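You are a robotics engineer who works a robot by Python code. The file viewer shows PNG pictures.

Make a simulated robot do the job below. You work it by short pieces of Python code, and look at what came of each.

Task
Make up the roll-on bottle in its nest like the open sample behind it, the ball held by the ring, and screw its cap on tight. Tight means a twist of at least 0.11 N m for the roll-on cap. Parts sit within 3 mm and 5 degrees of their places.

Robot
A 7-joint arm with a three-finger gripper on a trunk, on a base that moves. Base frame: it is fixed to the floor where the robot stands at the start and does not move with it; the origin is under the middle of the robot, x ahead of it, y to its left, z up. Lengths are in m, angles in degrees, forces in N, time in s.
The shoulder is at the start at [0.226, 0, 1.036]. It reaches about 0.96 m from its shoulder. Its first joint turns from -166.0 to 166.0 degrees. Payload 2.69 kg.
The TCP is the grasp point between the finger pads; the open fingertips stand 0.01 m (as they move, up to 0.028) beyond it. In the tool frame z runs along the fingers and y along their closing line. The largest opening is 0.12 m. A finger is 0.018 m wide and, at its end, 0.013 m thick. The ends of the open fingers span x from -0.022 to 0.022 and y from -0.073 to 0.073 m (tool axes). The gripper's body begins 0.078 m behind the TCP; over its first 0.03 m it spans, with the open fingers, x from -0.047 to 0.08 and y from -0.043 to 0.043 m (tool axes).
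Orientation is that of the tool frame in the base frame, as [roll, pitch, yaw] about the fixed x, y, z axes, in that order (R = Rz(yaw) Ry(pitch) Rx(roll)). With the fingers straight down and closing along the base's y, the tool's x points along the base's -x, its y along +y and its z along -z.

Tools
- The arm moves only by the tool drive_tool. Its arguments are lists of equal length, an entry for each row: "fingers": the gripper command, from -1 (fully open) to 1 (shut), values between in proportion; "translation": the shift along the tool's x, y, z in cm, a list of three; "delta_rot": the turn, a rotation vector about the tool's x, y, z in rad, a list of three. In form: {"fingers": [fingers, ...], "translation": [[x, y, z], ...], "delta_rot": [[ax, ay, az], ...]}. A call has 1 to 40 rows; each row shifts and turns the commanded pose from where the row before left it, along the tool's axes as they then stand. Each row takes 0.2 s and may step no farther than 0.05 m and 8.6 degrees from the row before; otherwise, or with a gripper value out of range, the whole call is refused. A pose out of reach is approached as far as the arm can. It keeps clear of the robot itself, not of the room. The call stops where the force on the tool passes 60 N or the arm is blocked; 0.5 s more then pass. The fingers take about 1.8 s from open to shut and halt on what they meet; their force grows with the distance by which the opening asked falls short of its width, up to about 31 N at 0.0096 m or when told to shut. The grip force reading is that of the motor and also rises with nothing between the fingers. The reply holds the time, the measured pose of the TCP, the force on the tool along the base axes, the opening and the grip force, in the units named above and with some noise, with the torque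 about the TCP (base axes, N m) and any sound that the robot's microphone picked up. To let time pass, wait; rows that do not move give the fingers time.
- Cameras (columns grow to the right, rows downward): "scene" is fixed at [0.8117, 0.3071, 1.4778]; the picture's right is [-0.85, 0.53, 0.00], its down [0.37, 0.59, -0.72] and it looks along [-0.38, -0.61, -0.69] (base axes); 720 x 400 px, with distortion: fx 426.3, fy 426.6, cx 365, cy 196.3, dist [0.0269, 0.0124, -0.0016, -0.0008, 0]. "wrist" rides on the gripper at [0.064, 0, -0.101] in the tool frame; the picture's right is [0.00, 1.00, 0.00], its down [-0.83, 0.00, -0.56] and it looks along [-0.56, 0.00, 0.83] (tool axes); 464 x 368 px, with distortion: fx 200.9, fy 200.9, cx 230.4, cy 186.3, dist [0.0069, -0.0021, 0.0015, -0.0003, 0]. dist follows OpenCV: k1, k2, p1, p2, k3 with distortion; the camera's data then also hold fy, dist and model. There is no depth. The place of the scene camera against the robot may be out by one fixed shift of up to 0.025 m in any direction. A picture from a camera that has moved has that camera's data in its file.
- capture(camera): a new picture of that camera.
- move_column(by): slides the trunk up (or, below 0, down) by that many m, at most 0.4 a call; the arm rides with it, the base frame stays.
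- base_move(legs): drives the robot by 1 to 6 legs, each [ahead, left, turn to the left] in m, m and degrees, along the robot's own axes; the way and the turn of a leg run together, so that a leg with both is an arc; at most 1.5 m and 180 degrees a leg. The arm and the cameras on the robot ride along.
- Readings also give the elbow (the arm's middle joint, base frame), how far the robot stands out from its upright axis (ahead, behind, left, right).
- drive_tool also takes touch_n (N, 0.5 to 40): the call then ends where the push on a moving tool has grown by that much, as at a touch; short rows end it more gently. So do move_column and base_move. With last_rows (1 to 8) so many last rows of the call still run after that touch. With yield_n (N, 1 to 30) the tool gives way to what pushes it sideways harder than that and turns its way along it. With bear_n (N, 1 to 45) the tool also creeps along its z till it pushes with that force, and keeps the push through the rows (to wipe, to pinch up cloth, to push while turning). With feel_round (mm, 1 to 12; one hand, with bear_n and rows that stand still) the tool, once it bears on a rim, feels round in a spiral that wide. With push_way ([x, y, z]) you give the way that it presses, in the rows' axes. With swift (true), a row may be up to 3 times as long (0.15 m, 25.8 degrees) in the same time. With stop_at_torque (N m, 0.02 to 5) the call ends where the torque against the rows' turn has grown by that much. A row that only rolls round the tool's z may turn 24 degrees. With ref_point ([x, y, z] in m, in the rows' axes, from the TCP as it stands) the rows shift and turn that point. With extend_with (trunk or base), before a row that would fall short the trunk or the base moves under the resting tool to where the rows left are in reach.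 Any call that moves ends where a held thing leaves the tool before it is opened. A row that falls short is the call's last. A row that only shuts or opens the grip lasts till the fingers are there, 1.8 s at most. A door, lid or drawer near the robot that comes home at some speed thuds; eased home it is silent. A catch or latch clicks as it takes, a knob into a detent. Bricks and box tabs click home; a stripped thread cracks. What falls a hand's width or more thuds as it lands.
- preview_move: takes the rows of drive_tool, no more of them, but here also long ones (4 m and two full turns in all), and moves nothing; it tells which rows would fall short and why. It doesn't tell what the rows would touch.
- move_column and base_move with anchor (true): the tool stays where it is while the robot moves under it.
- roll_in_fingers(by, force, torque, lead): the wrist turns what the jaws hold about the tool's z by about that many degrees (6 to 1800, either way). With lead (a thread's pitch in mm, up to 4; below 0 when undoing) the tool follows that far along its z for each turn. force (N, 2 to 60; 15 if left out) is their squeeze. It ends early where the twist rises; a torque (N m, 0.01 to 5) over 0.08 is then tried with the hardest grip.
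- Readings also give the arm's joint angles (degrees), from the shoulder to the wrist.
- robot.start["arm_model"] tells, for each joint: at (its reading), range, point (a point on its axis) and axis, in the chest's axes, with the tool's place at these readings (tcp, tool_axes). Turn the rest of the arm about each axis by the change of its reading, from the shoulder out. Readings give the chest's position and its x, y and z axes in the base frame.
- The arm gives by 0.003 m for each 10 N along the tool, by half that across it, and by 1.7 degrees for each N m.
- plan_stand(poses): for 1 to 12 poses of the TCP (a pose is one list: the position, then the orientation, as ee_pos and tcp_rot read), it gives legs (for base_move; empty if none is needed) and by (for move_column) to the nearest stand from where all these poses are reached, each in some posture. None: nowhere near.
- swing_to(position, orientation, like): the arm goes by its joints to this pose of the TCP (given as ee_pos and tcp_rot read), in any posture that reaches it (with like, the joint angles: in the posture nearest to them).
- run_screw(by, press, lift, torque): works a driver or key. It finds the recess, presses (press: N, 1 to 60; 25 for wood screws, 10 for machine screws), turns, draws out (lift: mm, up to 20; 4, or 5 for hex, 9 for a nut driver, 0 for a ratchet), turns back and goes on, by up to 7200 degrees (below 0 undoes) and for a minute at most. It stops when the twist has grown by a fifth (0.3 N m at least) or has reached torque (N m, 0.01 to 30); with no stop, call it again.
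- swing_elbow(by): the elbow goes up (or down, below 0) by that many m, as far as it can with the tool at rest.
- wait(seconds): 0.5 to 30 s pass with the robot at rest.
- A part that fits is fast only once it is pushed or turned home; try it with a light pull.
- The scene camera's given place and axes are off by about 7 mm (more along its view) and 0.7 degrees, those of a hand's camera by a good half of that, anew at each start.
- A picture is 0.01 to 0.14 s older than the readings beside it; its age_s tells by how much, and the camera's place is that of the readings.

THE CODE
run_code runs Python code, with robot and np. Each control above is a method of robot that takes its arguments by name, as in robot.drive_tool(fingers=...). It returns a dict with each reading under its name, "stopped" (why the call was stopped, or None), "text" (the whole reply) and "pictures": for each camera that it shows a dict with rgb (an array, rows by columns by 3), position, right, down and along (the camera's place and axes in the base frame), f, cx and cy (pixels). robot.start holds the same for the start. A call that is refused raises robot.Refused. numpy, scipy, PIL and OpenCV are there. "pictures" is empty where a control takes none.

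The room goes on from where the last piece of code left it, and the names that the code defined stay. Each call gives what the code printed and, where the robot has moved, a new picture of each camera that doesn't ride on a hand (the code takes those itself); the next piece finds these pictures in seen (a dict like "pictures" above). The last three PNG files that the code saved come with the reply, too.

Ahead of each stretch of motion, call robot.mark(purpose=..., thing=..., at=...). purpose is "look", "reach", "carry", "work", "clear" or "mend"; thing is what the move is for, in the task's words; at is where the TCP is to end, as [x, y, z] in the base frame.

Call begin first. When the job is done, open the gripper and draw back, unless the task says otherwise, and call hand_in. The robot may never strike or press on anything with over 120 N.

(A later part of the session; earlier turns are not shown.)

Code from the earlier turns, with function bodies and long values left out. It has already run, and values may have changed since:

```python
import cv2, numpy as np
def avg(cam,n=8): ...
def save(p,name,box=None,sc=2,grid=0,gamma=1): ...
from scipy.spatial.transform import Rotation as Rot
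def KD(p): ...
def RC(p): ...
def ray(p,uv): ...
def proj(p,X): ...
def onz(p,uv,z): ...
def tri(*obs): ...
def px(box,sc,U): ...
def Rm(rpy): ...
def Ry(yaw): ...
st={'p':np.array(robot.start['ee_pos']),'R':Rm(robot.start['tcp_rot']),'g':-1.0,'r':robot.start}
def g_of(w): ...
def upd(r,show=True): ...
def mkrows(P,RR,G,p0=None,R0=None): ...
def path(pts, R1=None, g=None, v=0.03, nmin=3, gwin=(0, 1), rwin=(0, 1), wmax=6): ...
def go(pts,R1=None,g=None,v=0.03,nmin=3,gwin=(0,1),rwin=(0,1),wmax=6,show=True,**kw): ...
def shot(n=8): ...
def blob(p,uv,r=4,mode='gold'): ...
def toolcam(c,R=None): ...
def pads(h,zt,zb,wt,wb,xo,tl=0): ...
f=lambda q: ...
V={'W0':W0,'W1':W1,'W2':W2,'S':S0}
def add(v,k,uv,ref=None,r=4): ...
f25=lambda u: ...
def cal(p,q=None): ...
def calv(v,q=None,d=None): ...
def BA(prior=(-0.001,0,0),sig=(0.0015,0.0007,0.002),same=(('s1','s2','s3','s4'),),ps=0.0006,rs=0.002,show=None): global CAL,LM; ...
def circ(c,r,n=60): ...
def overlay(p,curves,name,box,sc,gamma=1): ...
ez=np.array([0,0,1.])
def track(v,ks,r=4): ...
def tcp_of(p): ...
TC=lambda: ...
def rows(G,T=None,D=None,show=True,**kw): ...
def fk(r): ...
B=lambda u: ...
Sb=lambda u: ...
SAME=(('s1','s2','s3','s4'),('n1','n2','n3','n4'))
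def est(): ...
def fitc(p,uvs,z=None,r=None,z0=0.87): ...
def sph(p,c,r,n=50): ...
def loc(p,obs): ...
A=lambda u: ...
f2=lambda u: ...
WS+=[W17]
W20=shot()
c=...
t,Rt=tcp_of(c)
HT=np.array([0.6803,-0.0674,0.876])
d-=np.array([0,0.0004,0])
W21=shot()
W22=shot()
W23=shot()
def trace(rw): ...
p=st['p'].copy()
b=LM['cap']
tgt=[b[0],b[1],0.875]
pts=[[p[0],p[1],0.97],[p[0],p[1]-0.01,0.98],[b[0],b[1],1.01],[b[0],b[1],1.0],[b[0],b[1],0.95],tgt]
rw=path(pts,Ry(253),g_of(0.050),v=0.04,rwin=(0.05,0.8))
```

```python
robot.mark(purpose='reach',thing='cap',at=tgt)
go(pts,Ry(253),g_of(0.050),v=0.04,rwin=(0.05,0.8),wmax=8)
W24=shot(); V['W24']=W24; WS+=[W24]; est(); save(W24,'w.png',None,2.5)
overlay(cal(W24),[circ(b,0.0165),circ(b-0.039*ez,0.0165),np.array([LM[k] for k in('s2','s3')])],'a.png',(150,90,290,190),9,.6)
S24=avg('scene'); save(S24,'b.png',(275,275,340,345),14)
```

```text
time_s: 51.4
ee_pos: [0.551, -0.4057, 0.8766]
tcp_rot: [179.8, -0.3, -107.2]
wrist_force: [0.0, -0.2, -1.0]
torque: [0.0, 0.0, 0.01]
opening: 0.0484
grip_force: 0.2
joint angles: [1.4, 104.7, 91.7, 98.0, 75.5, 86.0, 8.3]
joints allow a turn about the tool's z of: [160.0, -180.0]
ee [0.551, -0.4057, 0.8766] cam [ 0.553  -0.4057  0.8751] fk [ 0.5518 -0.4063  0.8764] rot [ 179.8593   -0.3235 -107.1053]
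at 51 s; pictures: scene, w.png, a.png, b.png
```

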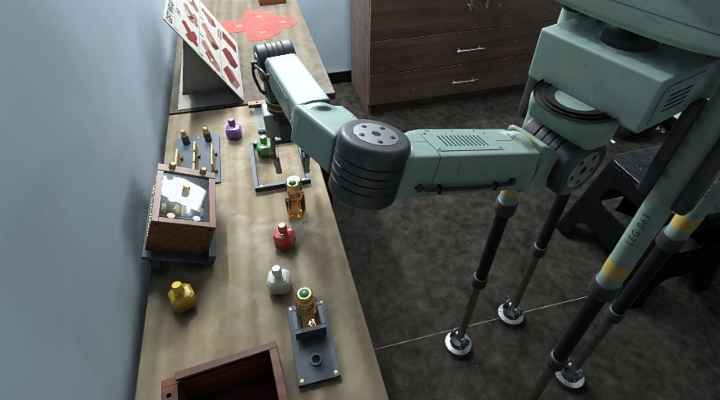

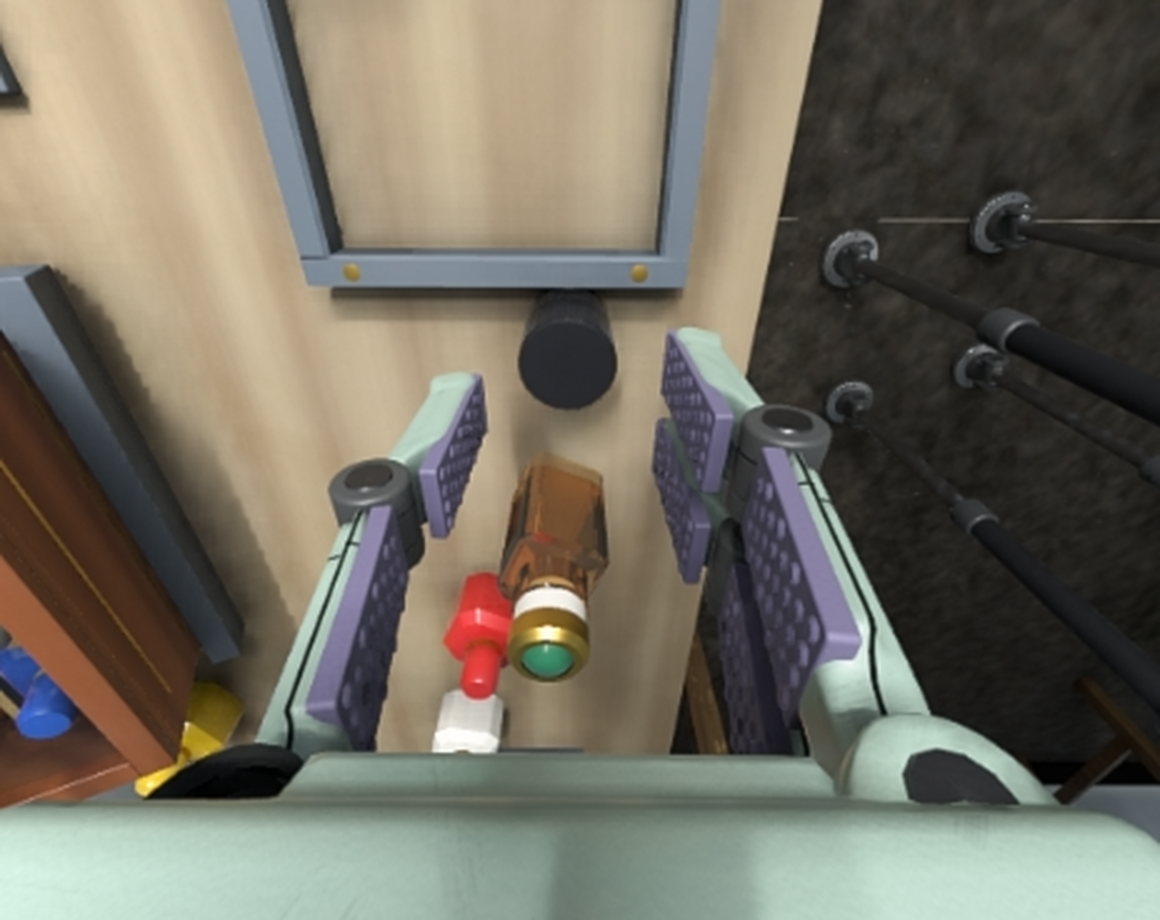

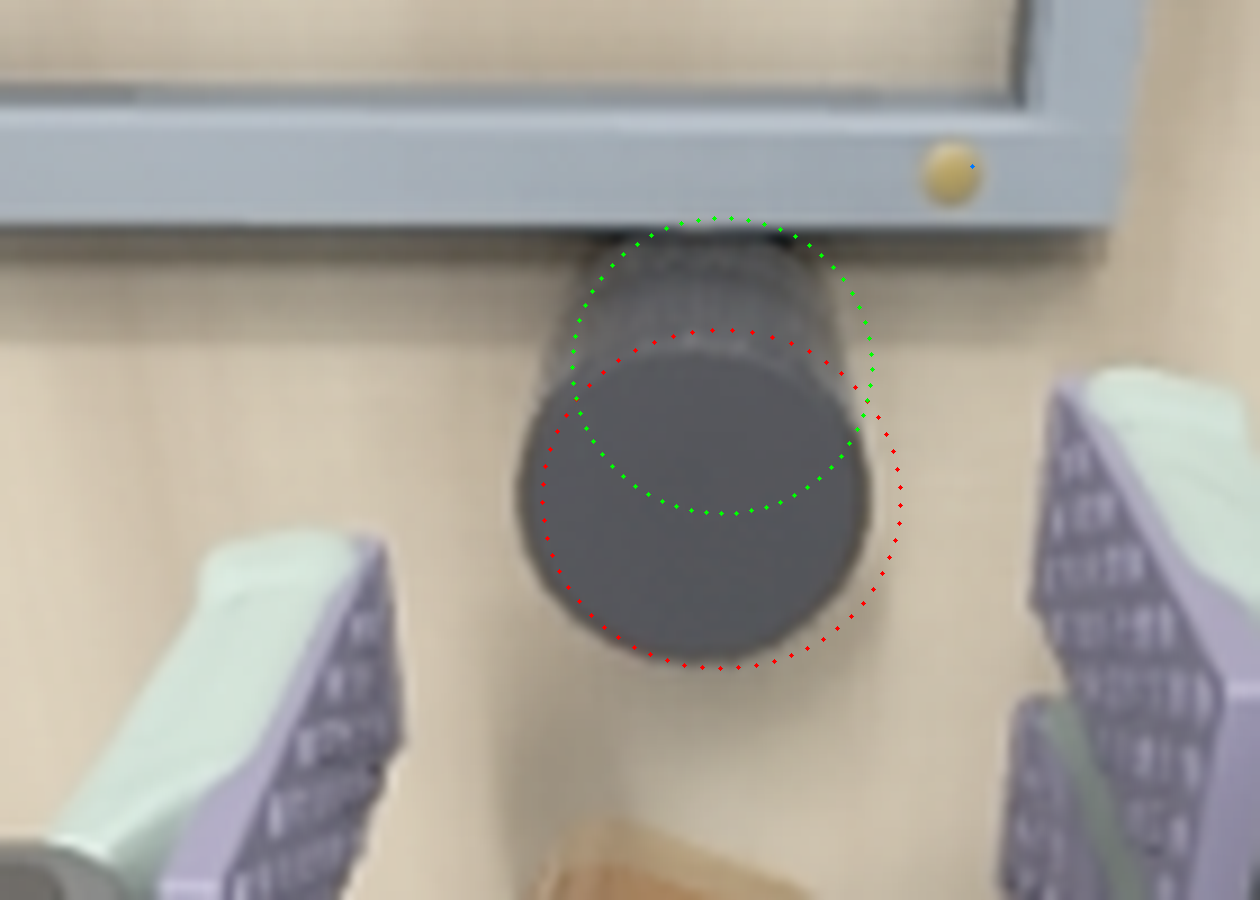

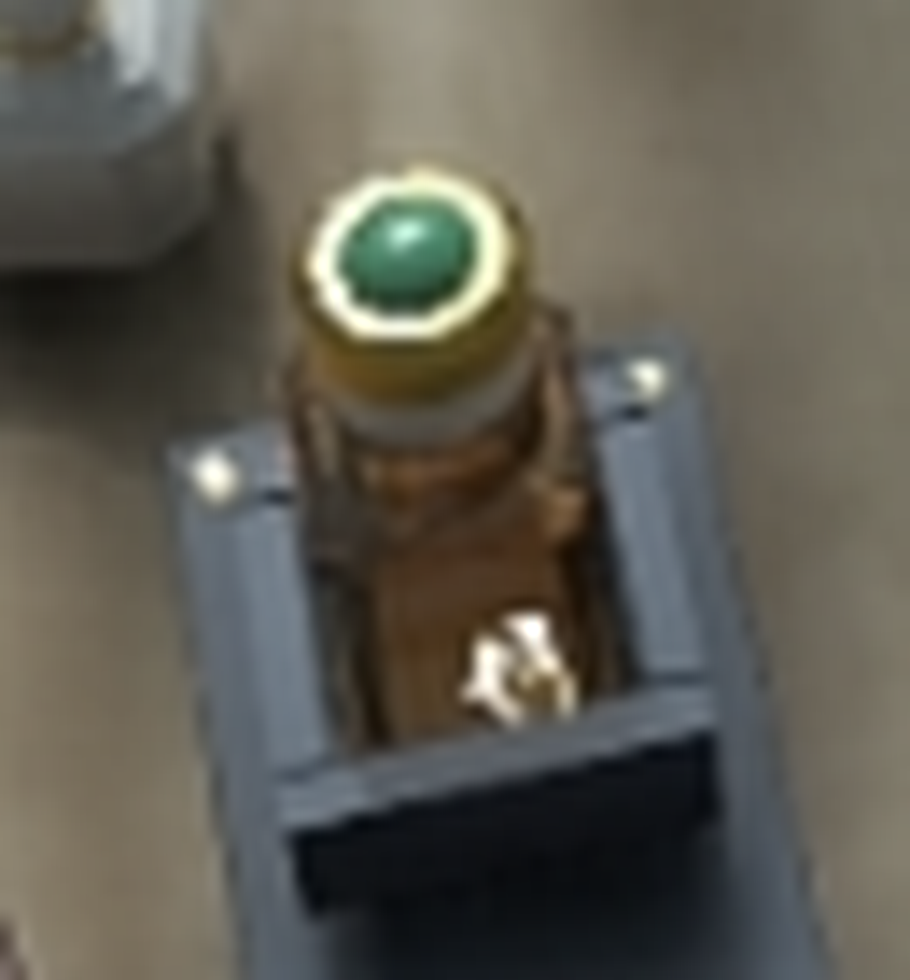

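```python
Ac=lambda u:px((150,90),9,u)
add('W24','cap',Ac((693,505))); add('W24','s2',Ac((951,175))); add('W24','s3',f25((351,271))); add('W24','red',f25((479,688))); add('W24','sring',f25((547,657)))
BA(prior=(0,0,0),sig=(0.001,0.0007,0.0015),same=SAME,show=('sring','cap','mouth','s3','n1'))
c=calv('W24'); t,Rt=tcp_of(c); print(t,Rt.T@(LM['cap']-t))
st['p']=t.copy(); tgt=LM['cap']+0.008*ez
robot.mark(purpose='reach',thing='cap',at=tgt.tolist())
go([[tgt[0],tgt[1],0.86],tgt],Ry(253),g_of(0.044),v=0.02)
W25=shot(); est(); q=TC(); q['rgb']=W25['rgb']
overlay(q,[circ([0,0,0.008],0.016),circ([0,0,0.047],0.016)],'c.png',(165,105,300,215),9,.6)
```

```text
cal [-0.0028  0.0031 -0.0069 -0.0005  0.0008  0.0001  0.004   0.0004 -0.0069 -0.0052  0.0148  0.0019] 
sd [0.0021 0.0014 0.0013 0.0006 0.0005 0.0015 0.003  0.0035 0.0036 0.0029 0.0017 0.0034]
W0 [ 0.0006 -0.002  -0.0004  0.0002 -0.0001  0.0002]
W1 [-0.0001  0.0013 -0.0002 -0.0003  0.0005 -0.0002]
W2 [-0.0012  0.0011 -0.0013  0.0007 -0.0006 -0.    ]
S [-0.      0.0002  0.0001 -0.      0.      0.    ]
W3 [ 0.0022 -0.0002  0.0005 -0.0001  0.0006  0.0002]
W5 [-0.0004 -0.0001  0.0014  0.0002 -0.0005 -0.0004]
W6 [ 0.0002 -0.0003 -0.0012 -0.0002 -0.0007  0.0004]
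W7 [ 0.0019  0.0001  0.0002 -0.      0.0006  0.    ]
W11 [-0.0018  0.0004  0.0013  0.0002  0.0005 -0.001 ]
W17 [-0.0006  0.0006  0.0003 -0.0002 -0.0003 -0.0003]
W24 [ 0.0009 -0.0003  0.     -0.0004 -0.0001  0.0009]
cap [ 0.5534 -0.4043  0.8189] [0.0006 0.0006 0.0016]
mouth [ 0.6806 -0.0671  0.864 ] [0.0007 0.0006 0.0017]
n1 [ 0.6431 -0.0956  0.7892] [0.0006 0.0006 0.0017]
s3 [ 0.6185 -0.4495  0.7954] [0.0006 0.0005 0.0016]
sring [ 0.5815 -0.3331  0.8761] [0.0005 0.0006 0.0016]
rms 0.21666290101181535 [(('W2', 's3'), array([-0.8, -0.4])), (('W6', 'blue'), array([1.4, 0. ])), (('W11', 'blue'), array([-0.7, -0.1]))]
[ 0.5526 -0.4057  0.8761] [-0.0018 -0.0005  0.0572]
time_s: 52.6
ee_pos: [0.5544, -0.404, 0.8271]
tcp_rot: [180.0, 0.1, -107.0]
wrist_force: [0.2, -0.2, -0.3]
torque: [-0.01, -0.02, 0.01]
opening: 0.0441
grip_force: 0.0
joint angles: [1.8, 101.5, 95.9, 99.0, 79.5, 82.6, 7.6]
joints allow a turn about the tool's z of: [160.0, -190.0]
ee [0.5544, -0.404, 0.8271] cam [ 0.5547 -0.4038  0.8273] fk [ 0.5534 -0.4047  0.8279] rot [-179.9903    0.1383 -107.091 ]
at 53 s; pictures: scene, c.png
```

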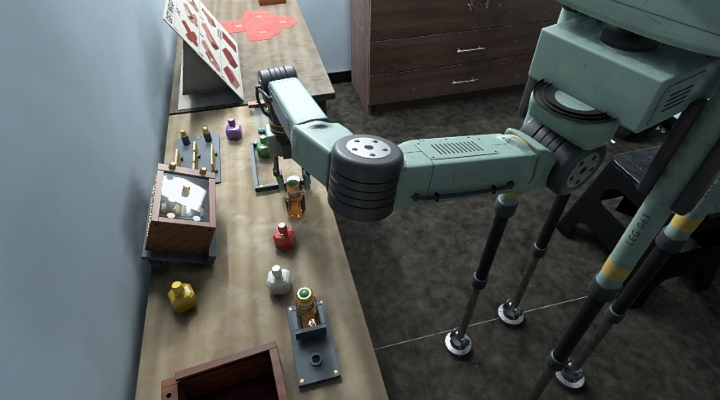

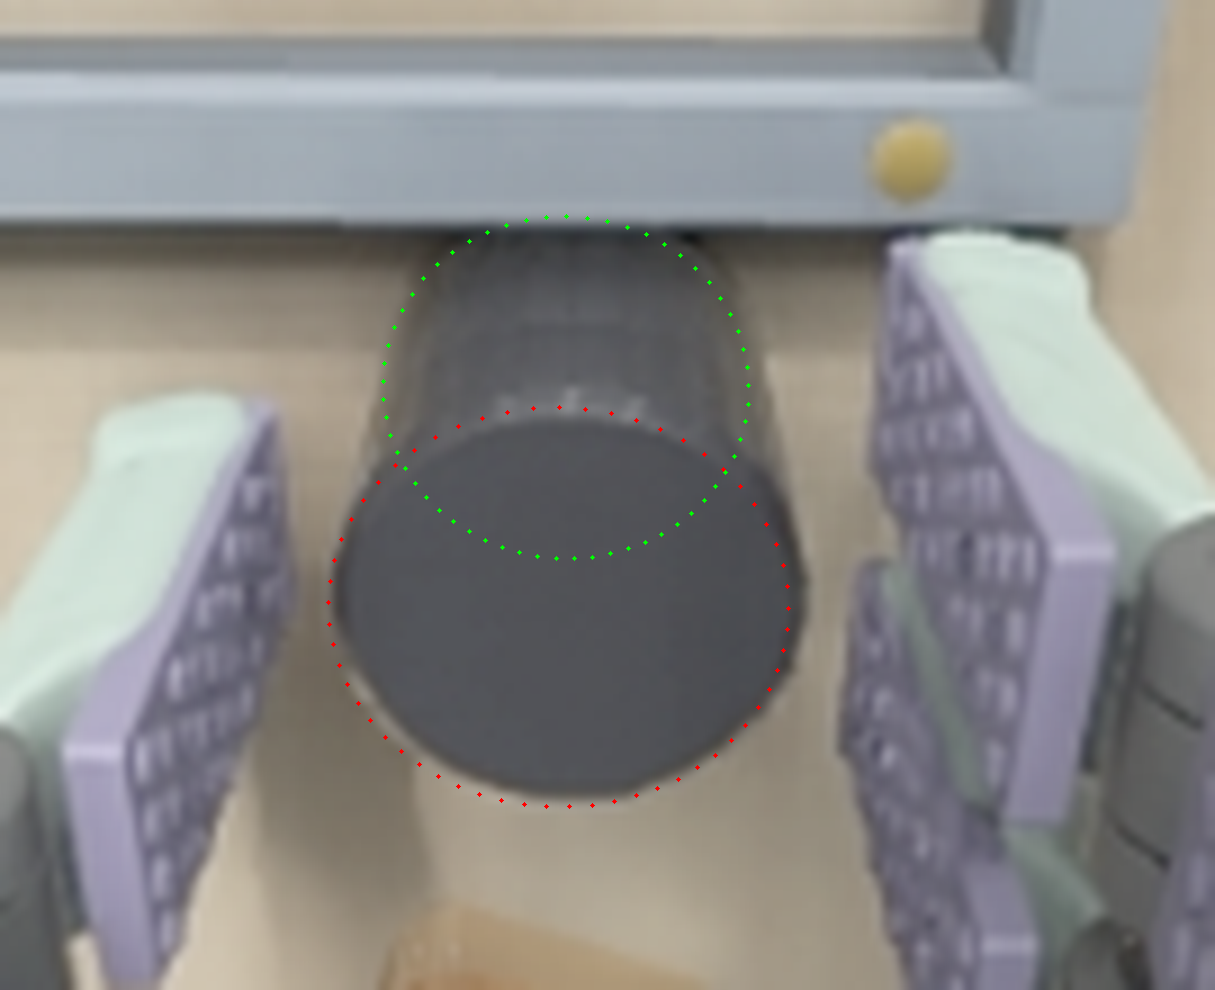

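```python
robot.mark(purpose='reach',thing='cap',at=tgt.tolist())
rows([g_of(0.036),g_of(0.025),g_of(0.025)],[[0.04,0.05,0.05]])
W26=shot(); est(); q=TC(); q['rgb']=W26['rgb']
overlay(q,[circ([0,0,0.008],0.016),circ([0,0,0.047],0.016)],'c.png',(165,105,300,215),9,.6)
p=st['p'].copy(); HT=np.array([0.6806,-0.0667,0.876]); tgt=[HT[0],HT[1],0.952]
pts=[[p[0],p[1],0.95],[p[0],p[1],1.01],[p[0],p[1],1.02],[tgt[0],tgt[1]-0.01,1.0],[tgt[0],tgt[1],0.99],tgt]
P=trace(path(pts,None,nmin=34,v=0.045))[:,:3]; n=len(P)
w=np.clip(np.minimum((np.arange(n)-4)/4,(n-1-np.arange(n))/3),0,1); fr=np.cumsum(w)/w.sum()
E=st['R']@Ry(253).T; ev=Rot.from_matrix(E).as_rotvec()
RR=[Rot.from_rotvec(ev*(1-x)).as_matrix()@Ry(253+200*x) for x in fr]
rw=mkrows(P,RR,[st['g']]*n); print(trace(rw)); print(robot.preview_move(**rw)['text'])
```

```text
time_s: 53.9
ee_pos: [0.5535, -0.4053, 0.8266]
tcp_rot: [180.0, 0.1, -107.0]
wrist_force: [-0.2, -0.7, 0.1]
mean force: [-0.05, -0.12, 0.21]
torque: [0.0, 0.01, 0.02]
opening: 0.0324
grip_force: 17.9
joint angles: [1.9, 101.5, 95.9, 99.1, 79.5, 82.6, 7.4]
joints allow a turn about the tool's z of: [160.0, -190.0]
ee [0.5535, -0.4053, 0.8266] cam [ 0.5532 -0.4049  0.8278] fk [ 0.552  -0.4051  0.8278] rot [-179.9796    0.1405 -107.0999]
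[[   0.5527   -0.4051    0.8288    0.0776 -107.0999]
 [   0.5527   -0.4051    0.8326    0.0776 -107.0999]
 [   0.5527   -0.4051    0.8387    0.0776 -107.0999]
 [   0.5527   -0.4051    0.847     0.0776 -107.0999]
 [   0.5527   -0.4051    0.8574    0.0776 -107.0999]
 [   0.5527   -0.405     0.8696    0.0775 -105.1381]
 [   0.5528   -0.4049    0.8836    0.0773 -101.2146]
 [   0.5529   -0.4044    0.8991    0.0768  -95.3293]
 [   0.5534   -0.4033    0.9159    0.0757  -87.4822]
 [   0.5544   -0.4007    0.9339    0.0729  -79.6352]
 [   0.5565   -0.3951    0.9521    0.0668  -71.7881]
 [   0.5607   -0.3845    0.9687    0.0554  -63.9411]
 [   0.5667   -0.3688    0.9811    0.0386  -56.094 ]
 [   0.5739   -0.3502    0.9893    0.0187  -48.247 ]
 [   0.5816   -0.3302    0.9945    0.0029  -40.3999]
 [   0.5896   -0.3095    0.9978    0.0249  -32.5529]
 [   0.5976   -0.2886    0.9997    0.0473  -24.7058]
 [   0.6057   -0.2676    1.0006    0.0699  -16.8588]
 [   0.6137   -0.2467    1.0008    0.0922   -9.0117]
 [   0.6215   -0.226     1.0003    0.1143   -1.1647]
 [   0.6292   -0.2059    0.9994    0.1359    6.6824]
 [   0.6366   -0.1863    0.998     0.1568   14.5294]
 [   0.6437   -0.1675    0.9962    0.1769   22.3765]
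 [   0.6505   -0.1496    0.9941    0.1961   30.2235]
 [   0.6568   -0.1327    0.9916    0.214    38.0706]
 [   0.6626   -0.1171    0.9887    0.2307   45.9177]
 [   0.6678   -0.1029    0.9853    0.2458   53.7647]
 [   0.6724   -0.0904    0.9812    0.2592   61.6118]
 [   0.6762   -0.0798    0.9763    0.2704   69.4588]
 [   0.6789   -0.072     0.9702    0.2786   77.3059]
 [   0.6803   -0.068     0.9631    0.2829   85.1529]
 [   0.6806   -0.0669    0.9571    0.2841   90.3843]
 [   0.6806   -0.0667    0.9533    0.2842   93.    ]
 [   0.6806   -0.0667    0.952     0.2842   93.    ]]
every row is in reach
at 54 s; pictures: scene, c.png
```

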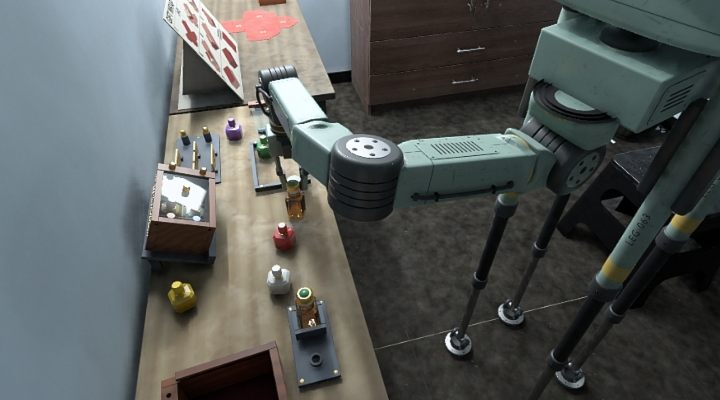

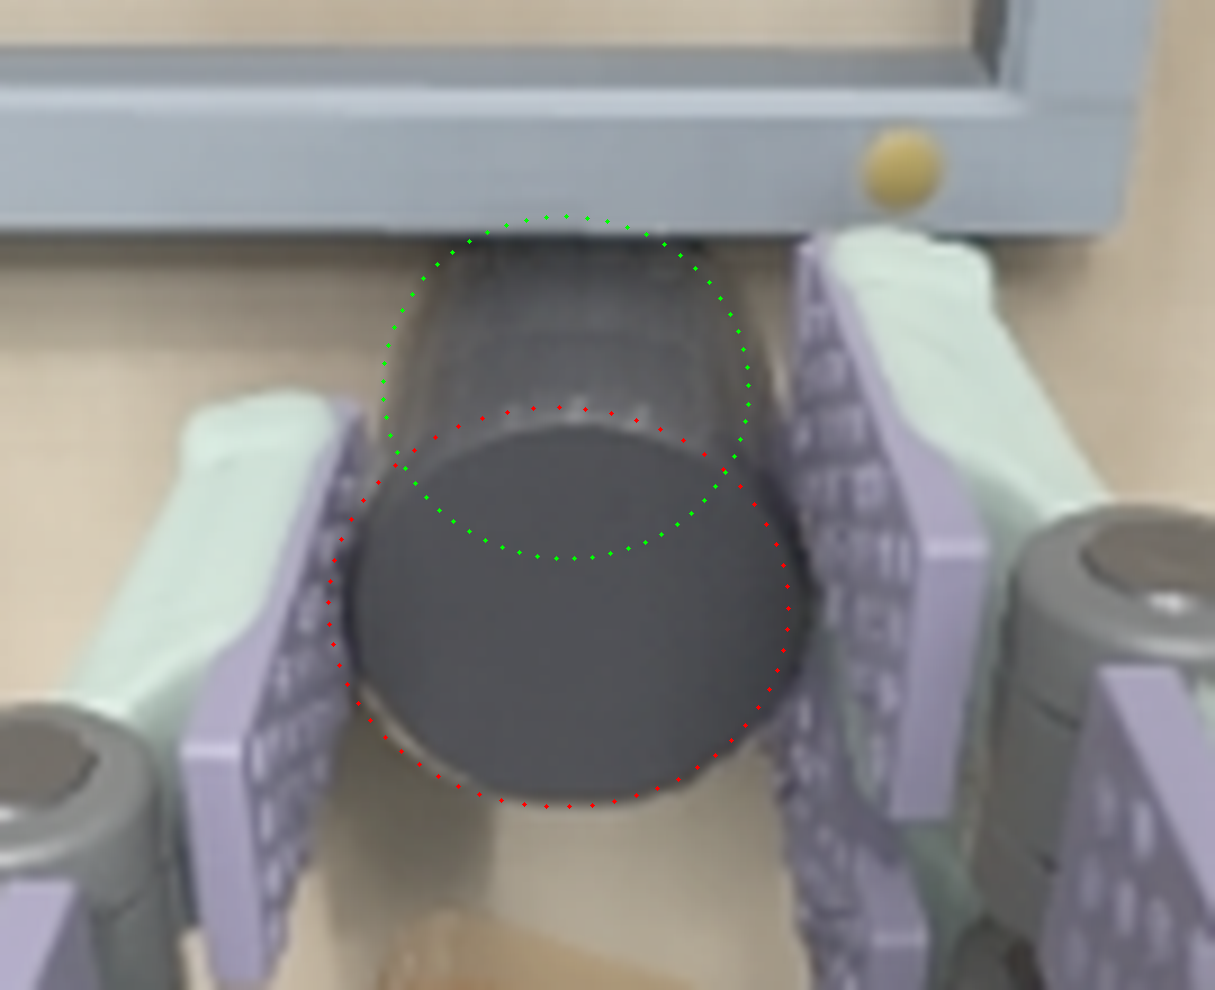

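```python
robot.mark(purpose='carry',thing='cap',at=tgt)
upd(robot.drive_tool(**rw))
W27=shot(); V['W27']=W27; est(); save(W27,'w.png',None,2.5)
overlay(cal(W27),[circ(HT+0.008*ez,0.0078),circ(HT-0.012*ez,0.0125),np.array([LM[k] for k in('n1','n2','n3','n4')])],'a.png',(140,15,320,200),6,.7)
S27=avg('scene'); save(S27,'b.png',(270,255,340,345),11,gamma=.7)
```

```text
time_s: 61.0
ee_pos: [0.6792, -0.0649, 0.9504]
tcp_rot: [-180.0, 0.2, 93.4]
wrist_force: [0.3, 0.1, -1.0]
torque: [0.01, -0.04, 0.0]
opening: 0.0324
grip_force: 18.2
joint angles: [-49.3, 110.7, 82.2, 107.8, 67.9, 90.6, -153.5]
joints allow a turn about the tool's z of: [330.0, -20.0]
ee [0.6792, -0.0649, 0.9504] cam [ 0.6785 -0.0644  0.952 ] fk [ 0.6803 -0.0646  0.9504] rot [-179.9921    0.2285   93.3868]
at 61 s; pictures: scene, w.png, a.png, b.png
```

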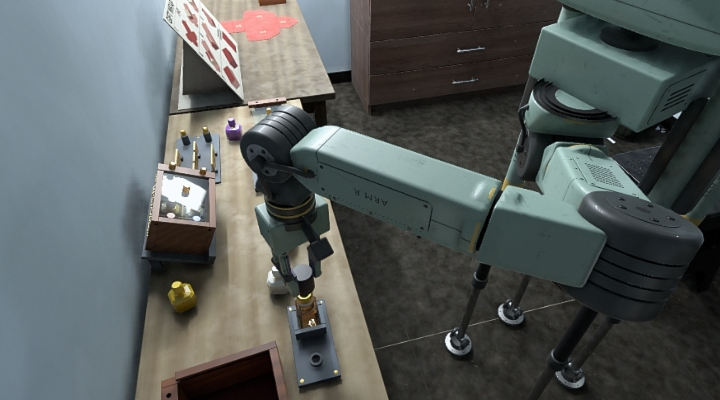

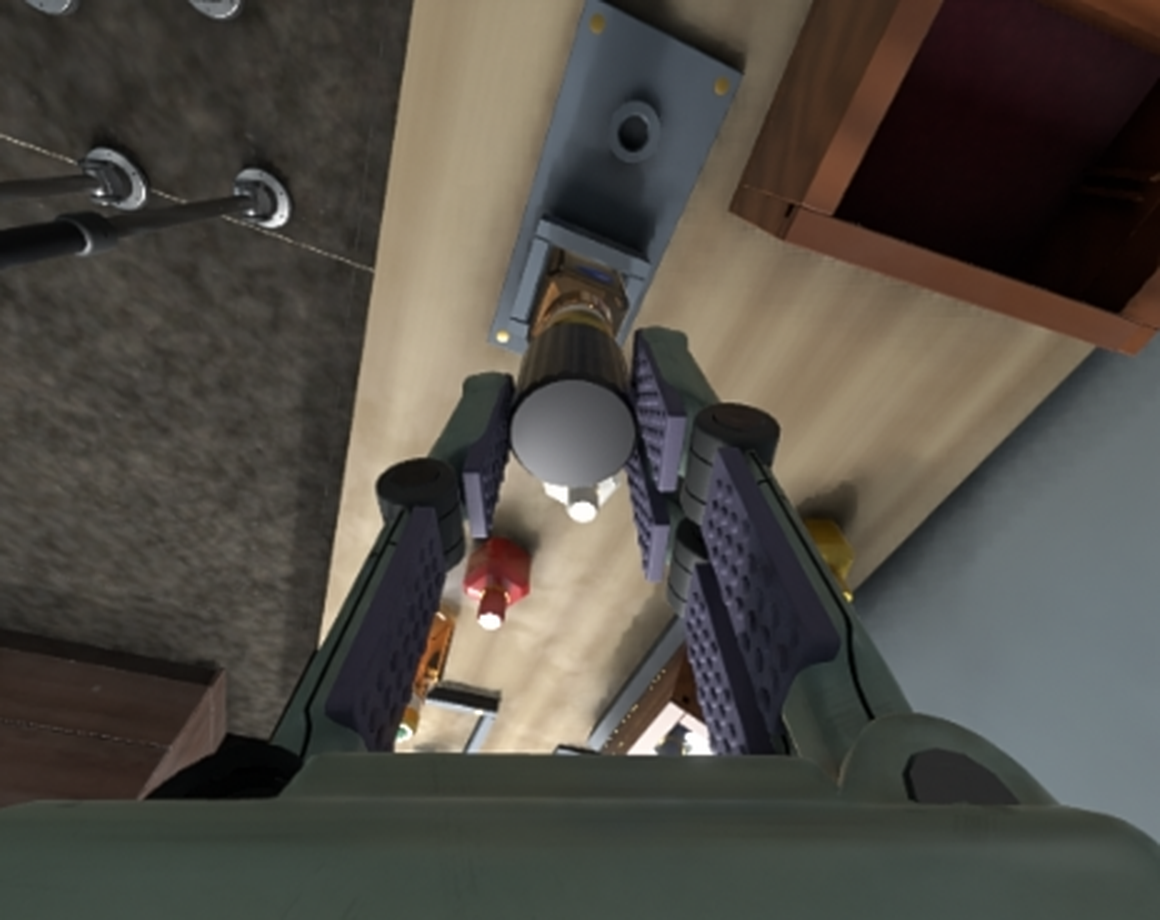

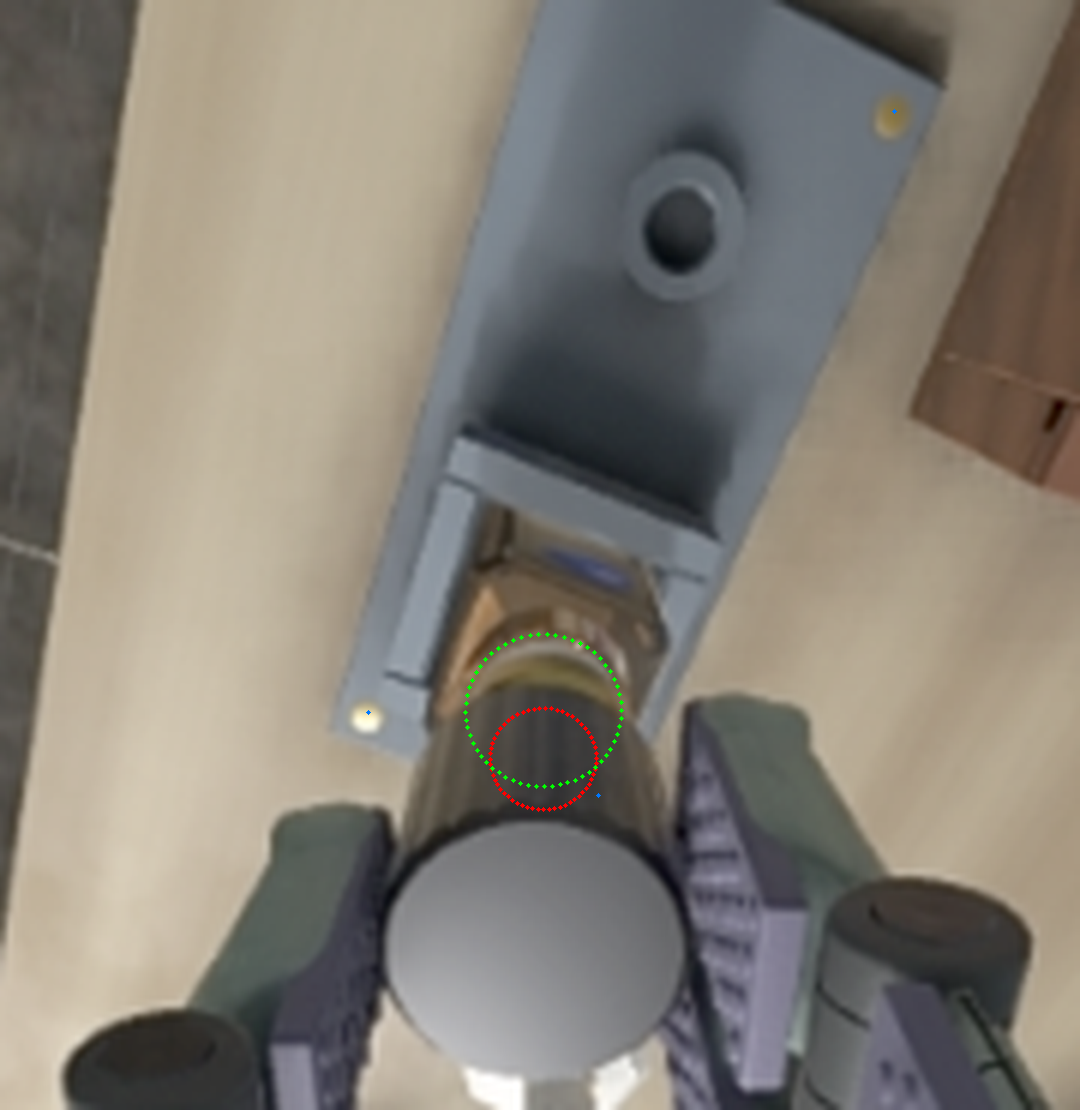

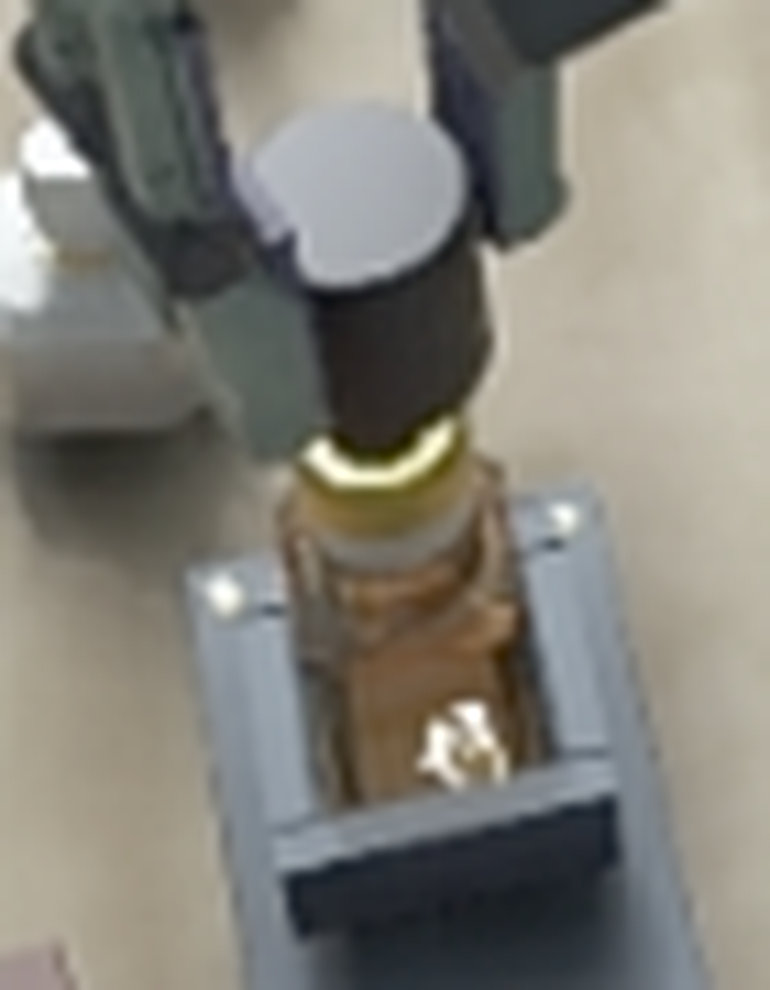

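```python
Ad=lambda u:px((140,15),6,u)
add('W27','n1',Ad((367,717))); add('W27','n3',Ad((892,117))); add('W27','n4',f25((597,24))); add('W27','white',f25((582,511))); add('W27','red',f25((489,621))); add('W27','box',f25((783,240)))
V['W21']=W21
for k,u in {'n1':(87,85),'n2':(126,502),'n3':(1078,511),'n4':(1187,89),'top':(396,657)}.items(): add('W21',k,A(u))
add('S','top',px((275,275),14,(410,256)))
BA(prior=(0,0,0),sig=(0.001,0.0007,0.0015),same=SAME,show=('sring','top','mouth','n1'))
c=calv('W27'); t,Rt=tcp_of(c); print(t,Rot.from_matrix(Rt).as_euler('xyz',degrees=True),Rt.T@(LM['top']-t),Rt.T@(LM['mouth']-t))
q=TC(); cp,e=fitc(q,[Ad(u) for u in [(386,945),(420,865),(535,822),(650,865),(685,945),(655,1030),(535,1080),(420,1030)]],z=0.008); print(cp,e)
C=t+Rt@np.array([cp[0],cp[1],0.008]); print(C)
cs=[circ(C,0.0157),circ(C+Rt[:,2]*0.039,0.0162),circ(LM['top']-0.011*ez,0.0135),circ(LM['top']-0.020*ez,0.0125)]
overlay(c,cs,'a.png',(195,100,265,200),10,.7); s=calv('S'); s['rgb']=S27['rgb']; overlay(s,cs,'b.png',(280,255,330,320),15,.7)
```

```text
cal [-0.0022  0.0032 -0.0074 -0.0004  0.0008  0.0001  0.0039  0.0007 -0.0077 -0.0052  0.0148  0.0025] 
sd [0.0019 0.0013 0.0013 0.0005 0.0005 0.0015 0.003  0.0033 0.0035 0.0027 0.0015 0.0032]
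W0 [ 0.0006 -0.0023 -0.0006  0.0002 -0.0001  0.0002]
W1 [-0.0001  0.0011 -0.0002 -0.0003  0.0005 -0.0001]
W2 [-0.0012  0.001  -0.0014  0.0007 -0.0006  0.    ]
S [-0.      0.0002  0.0001 -0.      0.      0.    ]
W3 [ 0.0022 -0.0004  0.0004 -0.0001  0.0005  0.0003]
W5 [-0.0003 -0.0001  0.0015  0.0001 -0.0006 -0.0004]
W6 [ 0.0002 -0.0001 -0.0013 -0.0003 -0.0008  0.0004]
W7 [ 0.0016  0.0004  0.     -0.0002  0.0006  0.0001]
W11 [-0.0019  0.0006  0.0013  0.0001  0.0006 -0.0011]
W17 [-0.0006  0.0007  0.0003 -0.0002 -0.0004 -0.0003]
W24 [ 0.0013 -0.0001  0.0001 -0.0006 -0.      0.001 ]
W27 [ 0.0021 -0.0001  0.0007  0.0001  0.0001 -0.0006]
W21 [-0.0004 -0.0017 -0.0001  0.0005 -0.      0.0002]
mouth [ 0.6803 -0.0671  0.8639] [0.0005 0.0005 0.0017]
n1 [ 0.6428 -0.0956  0.789 ] [0.0005 0.0005 0.0017]
sring [ 0.5813 -0.3331  0.8762] [0.0005 0.0006 0.0016]
top [ 0.681  -0.0664  0.8849] [0.0006 0.0006 0.0018]
rms 0.20750108192002445 [(('W2', 's3'), array([-0.8, -0.3])), (('W6', 'blue'), array([1.4, 0. ])), (('W11', 'blue'), array([-0.7, -0.1]))]
[ 0.6786 -0.0641  0.9513] [-179.9721    0.2237   93.3814] [-0.0022  0.0023  0.0664] [-0.0028  0.0016  0.0874]
[-0.0004  0.0014  0.0157] [ 0.03  0.17 -0.18  0.09 -0.07  0.06  0.04 -0.13]
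[ 0.68   -0.0644  0.9433]
at 61 s; pictures: a.png, b.png
```

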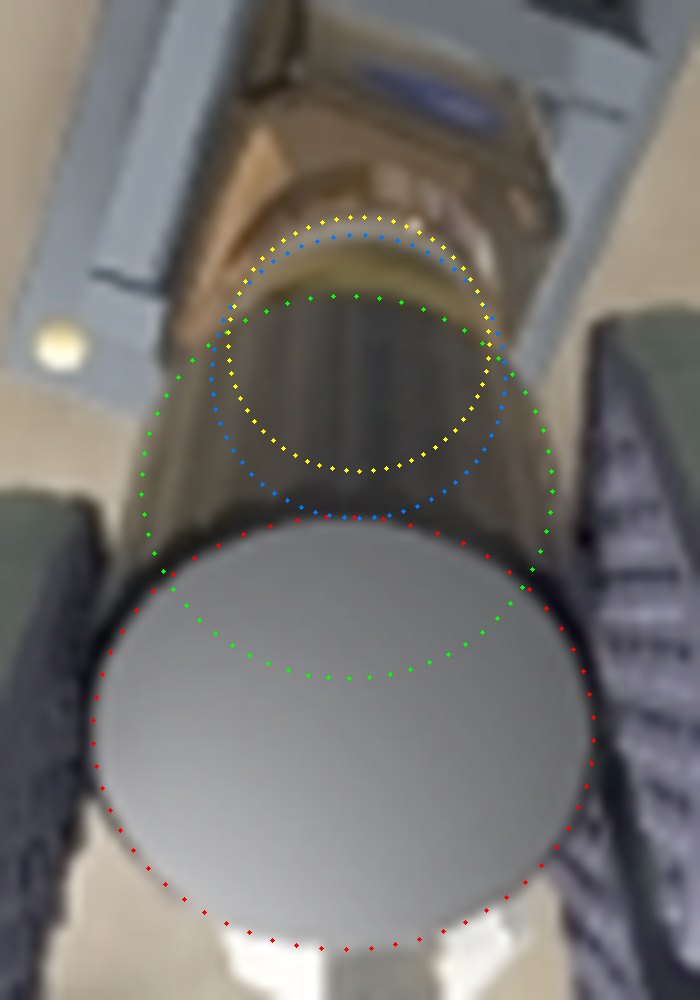

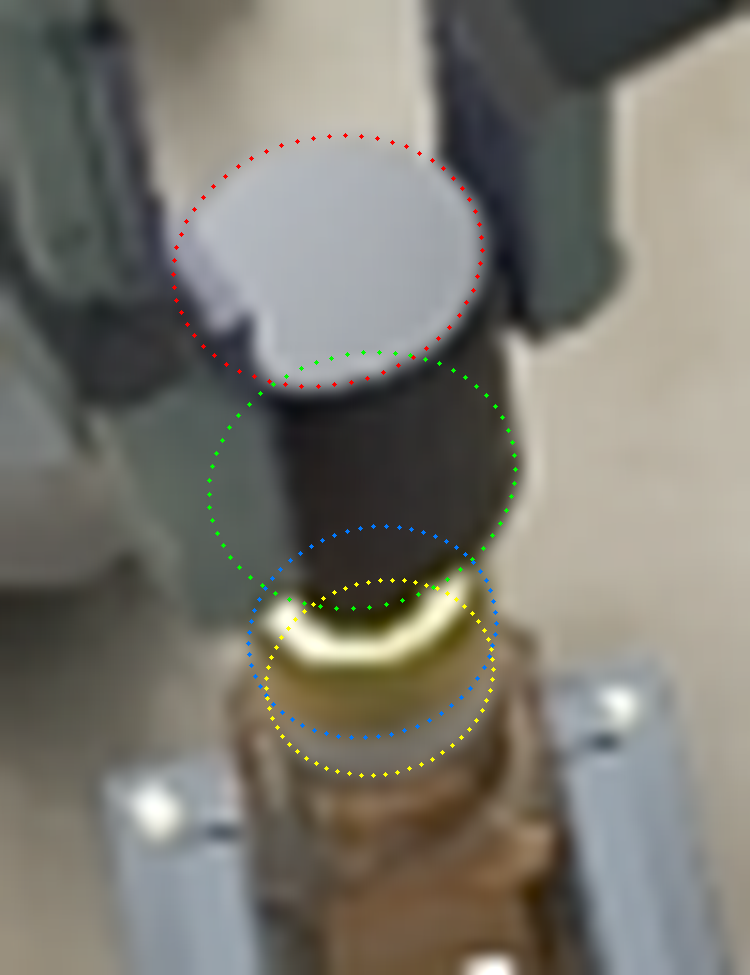

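```python
robot.mark(purpose='carry',thing='cap',at=[0.680,-0.0664,0.90])
g=st['g']
T=[[-0.12,0.06,0.5],[-0.10,0.04,0.5]]+[[-0.002,0,0.45]]*6+[[0,0,0.2]]*11
rows([g]*len(T),T,touch_n=3)
W28=shot(); est(); save(W28,'a.png',(150,60,310,210),7,gamma=.7); S28=avg('scene'); save(S28,'b.png',(270,265,340,345),12,gamma=.7)
```

```text
time_s: 64.4
ee_pos: [0.6804, -0.0668, 0.9065]
tcp_rot: [180.0, 0.1, 93.3]
wrist_force: [0.2, 1.0, 1.0]
torque: [0.01, 0.02, 0.0]
opening: 0.0324
grip_force: 18.5
joint angles: [-48.5, 108.1, 86.7, 109.9, 71.8, 86.7, -154.6]
joints allow a turn about the tool's z of: [330.0, -20.0]
stopped in row 14: the force on the tool changed by as much as was asked; the commanded pose now lies on the row's line, as far along as the tool got
ee [0.6804, -0.0668, 0.9065] cam [ 0.6807 -0.0666  0.9057] fk [ 0.6818 -0.0683  0.906 ] rot [-179.9671    0.1471   93.2204]
at 64 s; pictures: scene, a.png, b.png
```

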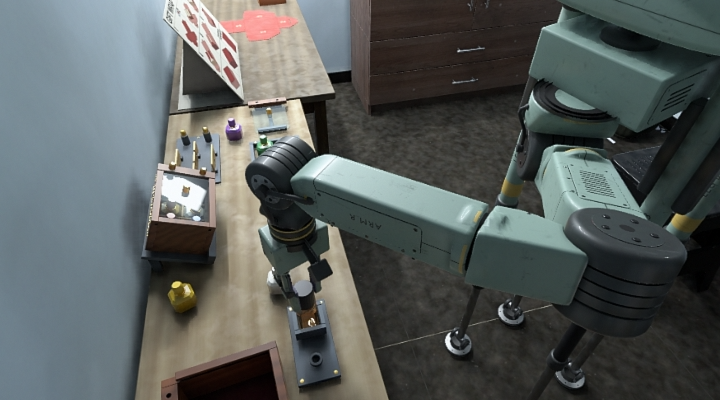

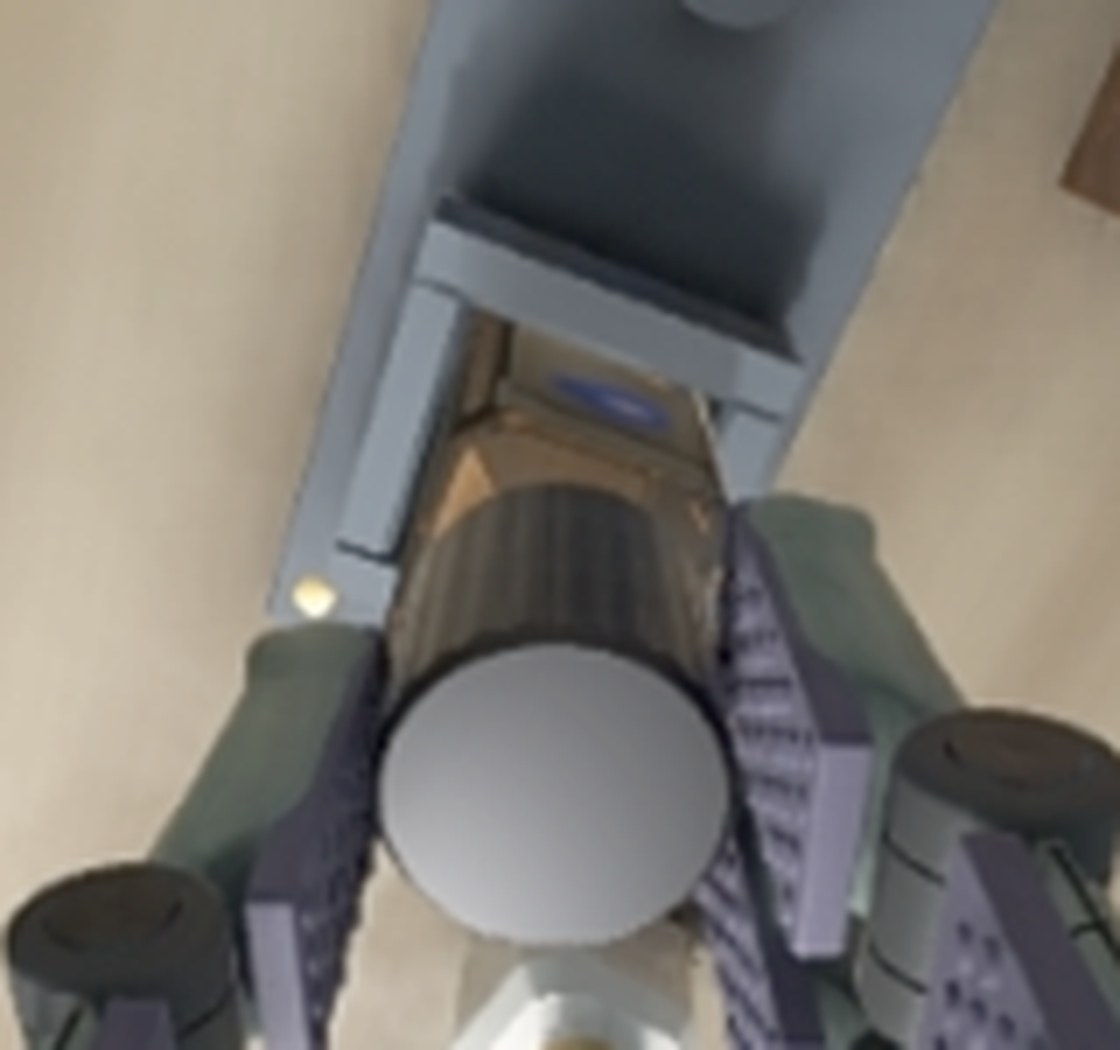

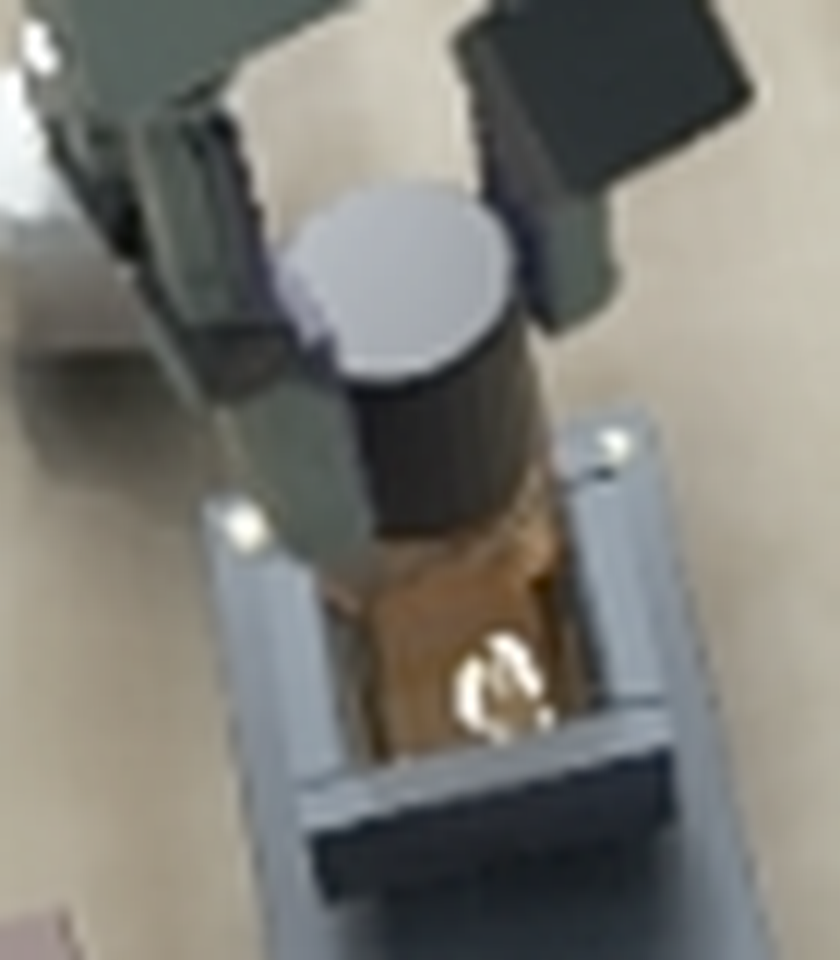

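```python
robot.mark(purpose='work',thing='cap',at=[0.6808,-0.067,0.903])
REF=[-0.0001,0.0006,0.0]
def turn(degs,**kw):
    return rows([st['g']]*len(degs),None,[[0,0,float(np.radians(a))] for a in degs],ref_point=REF,**kw)
turn([5]+[10]*19+[5],bear_n=5,stop_at_torque=0.12)
W29=shot(); est(); save(W29,'a.png',(150,60,310,210),6,gamma=.7); S29=avg('scene'); save(S29,'b.png',(270,265,340,345),10,gamma=.7)
```

```text
time_s: 69.0
ee_pos: [0.6815, -0.0683, 0.9046]
tcp_rot: [-180.0, 0.0, -106.7]
wrist_force: [-2.2, 1.9, 3.8]
torque: [0.07, 0.19, 0.04]
opening: 0.0324
grip_force: 17.8
joint angles: [-46.6, 95.1, 78.1, 109.8, 81.1, 99.4, 42.3]
joints allow a turn about the tool's z of: [130.0, -220.0]
ee [0.6815, -0.0683, 0.9046] cam [ 0.6824 -0.068   0.9037] fk [ 0.6822 -0.0679  0.9043] rot [-179.9935    0.0355 -106.7314]
at 69 s; pictures: scene, a.png, b.png
```

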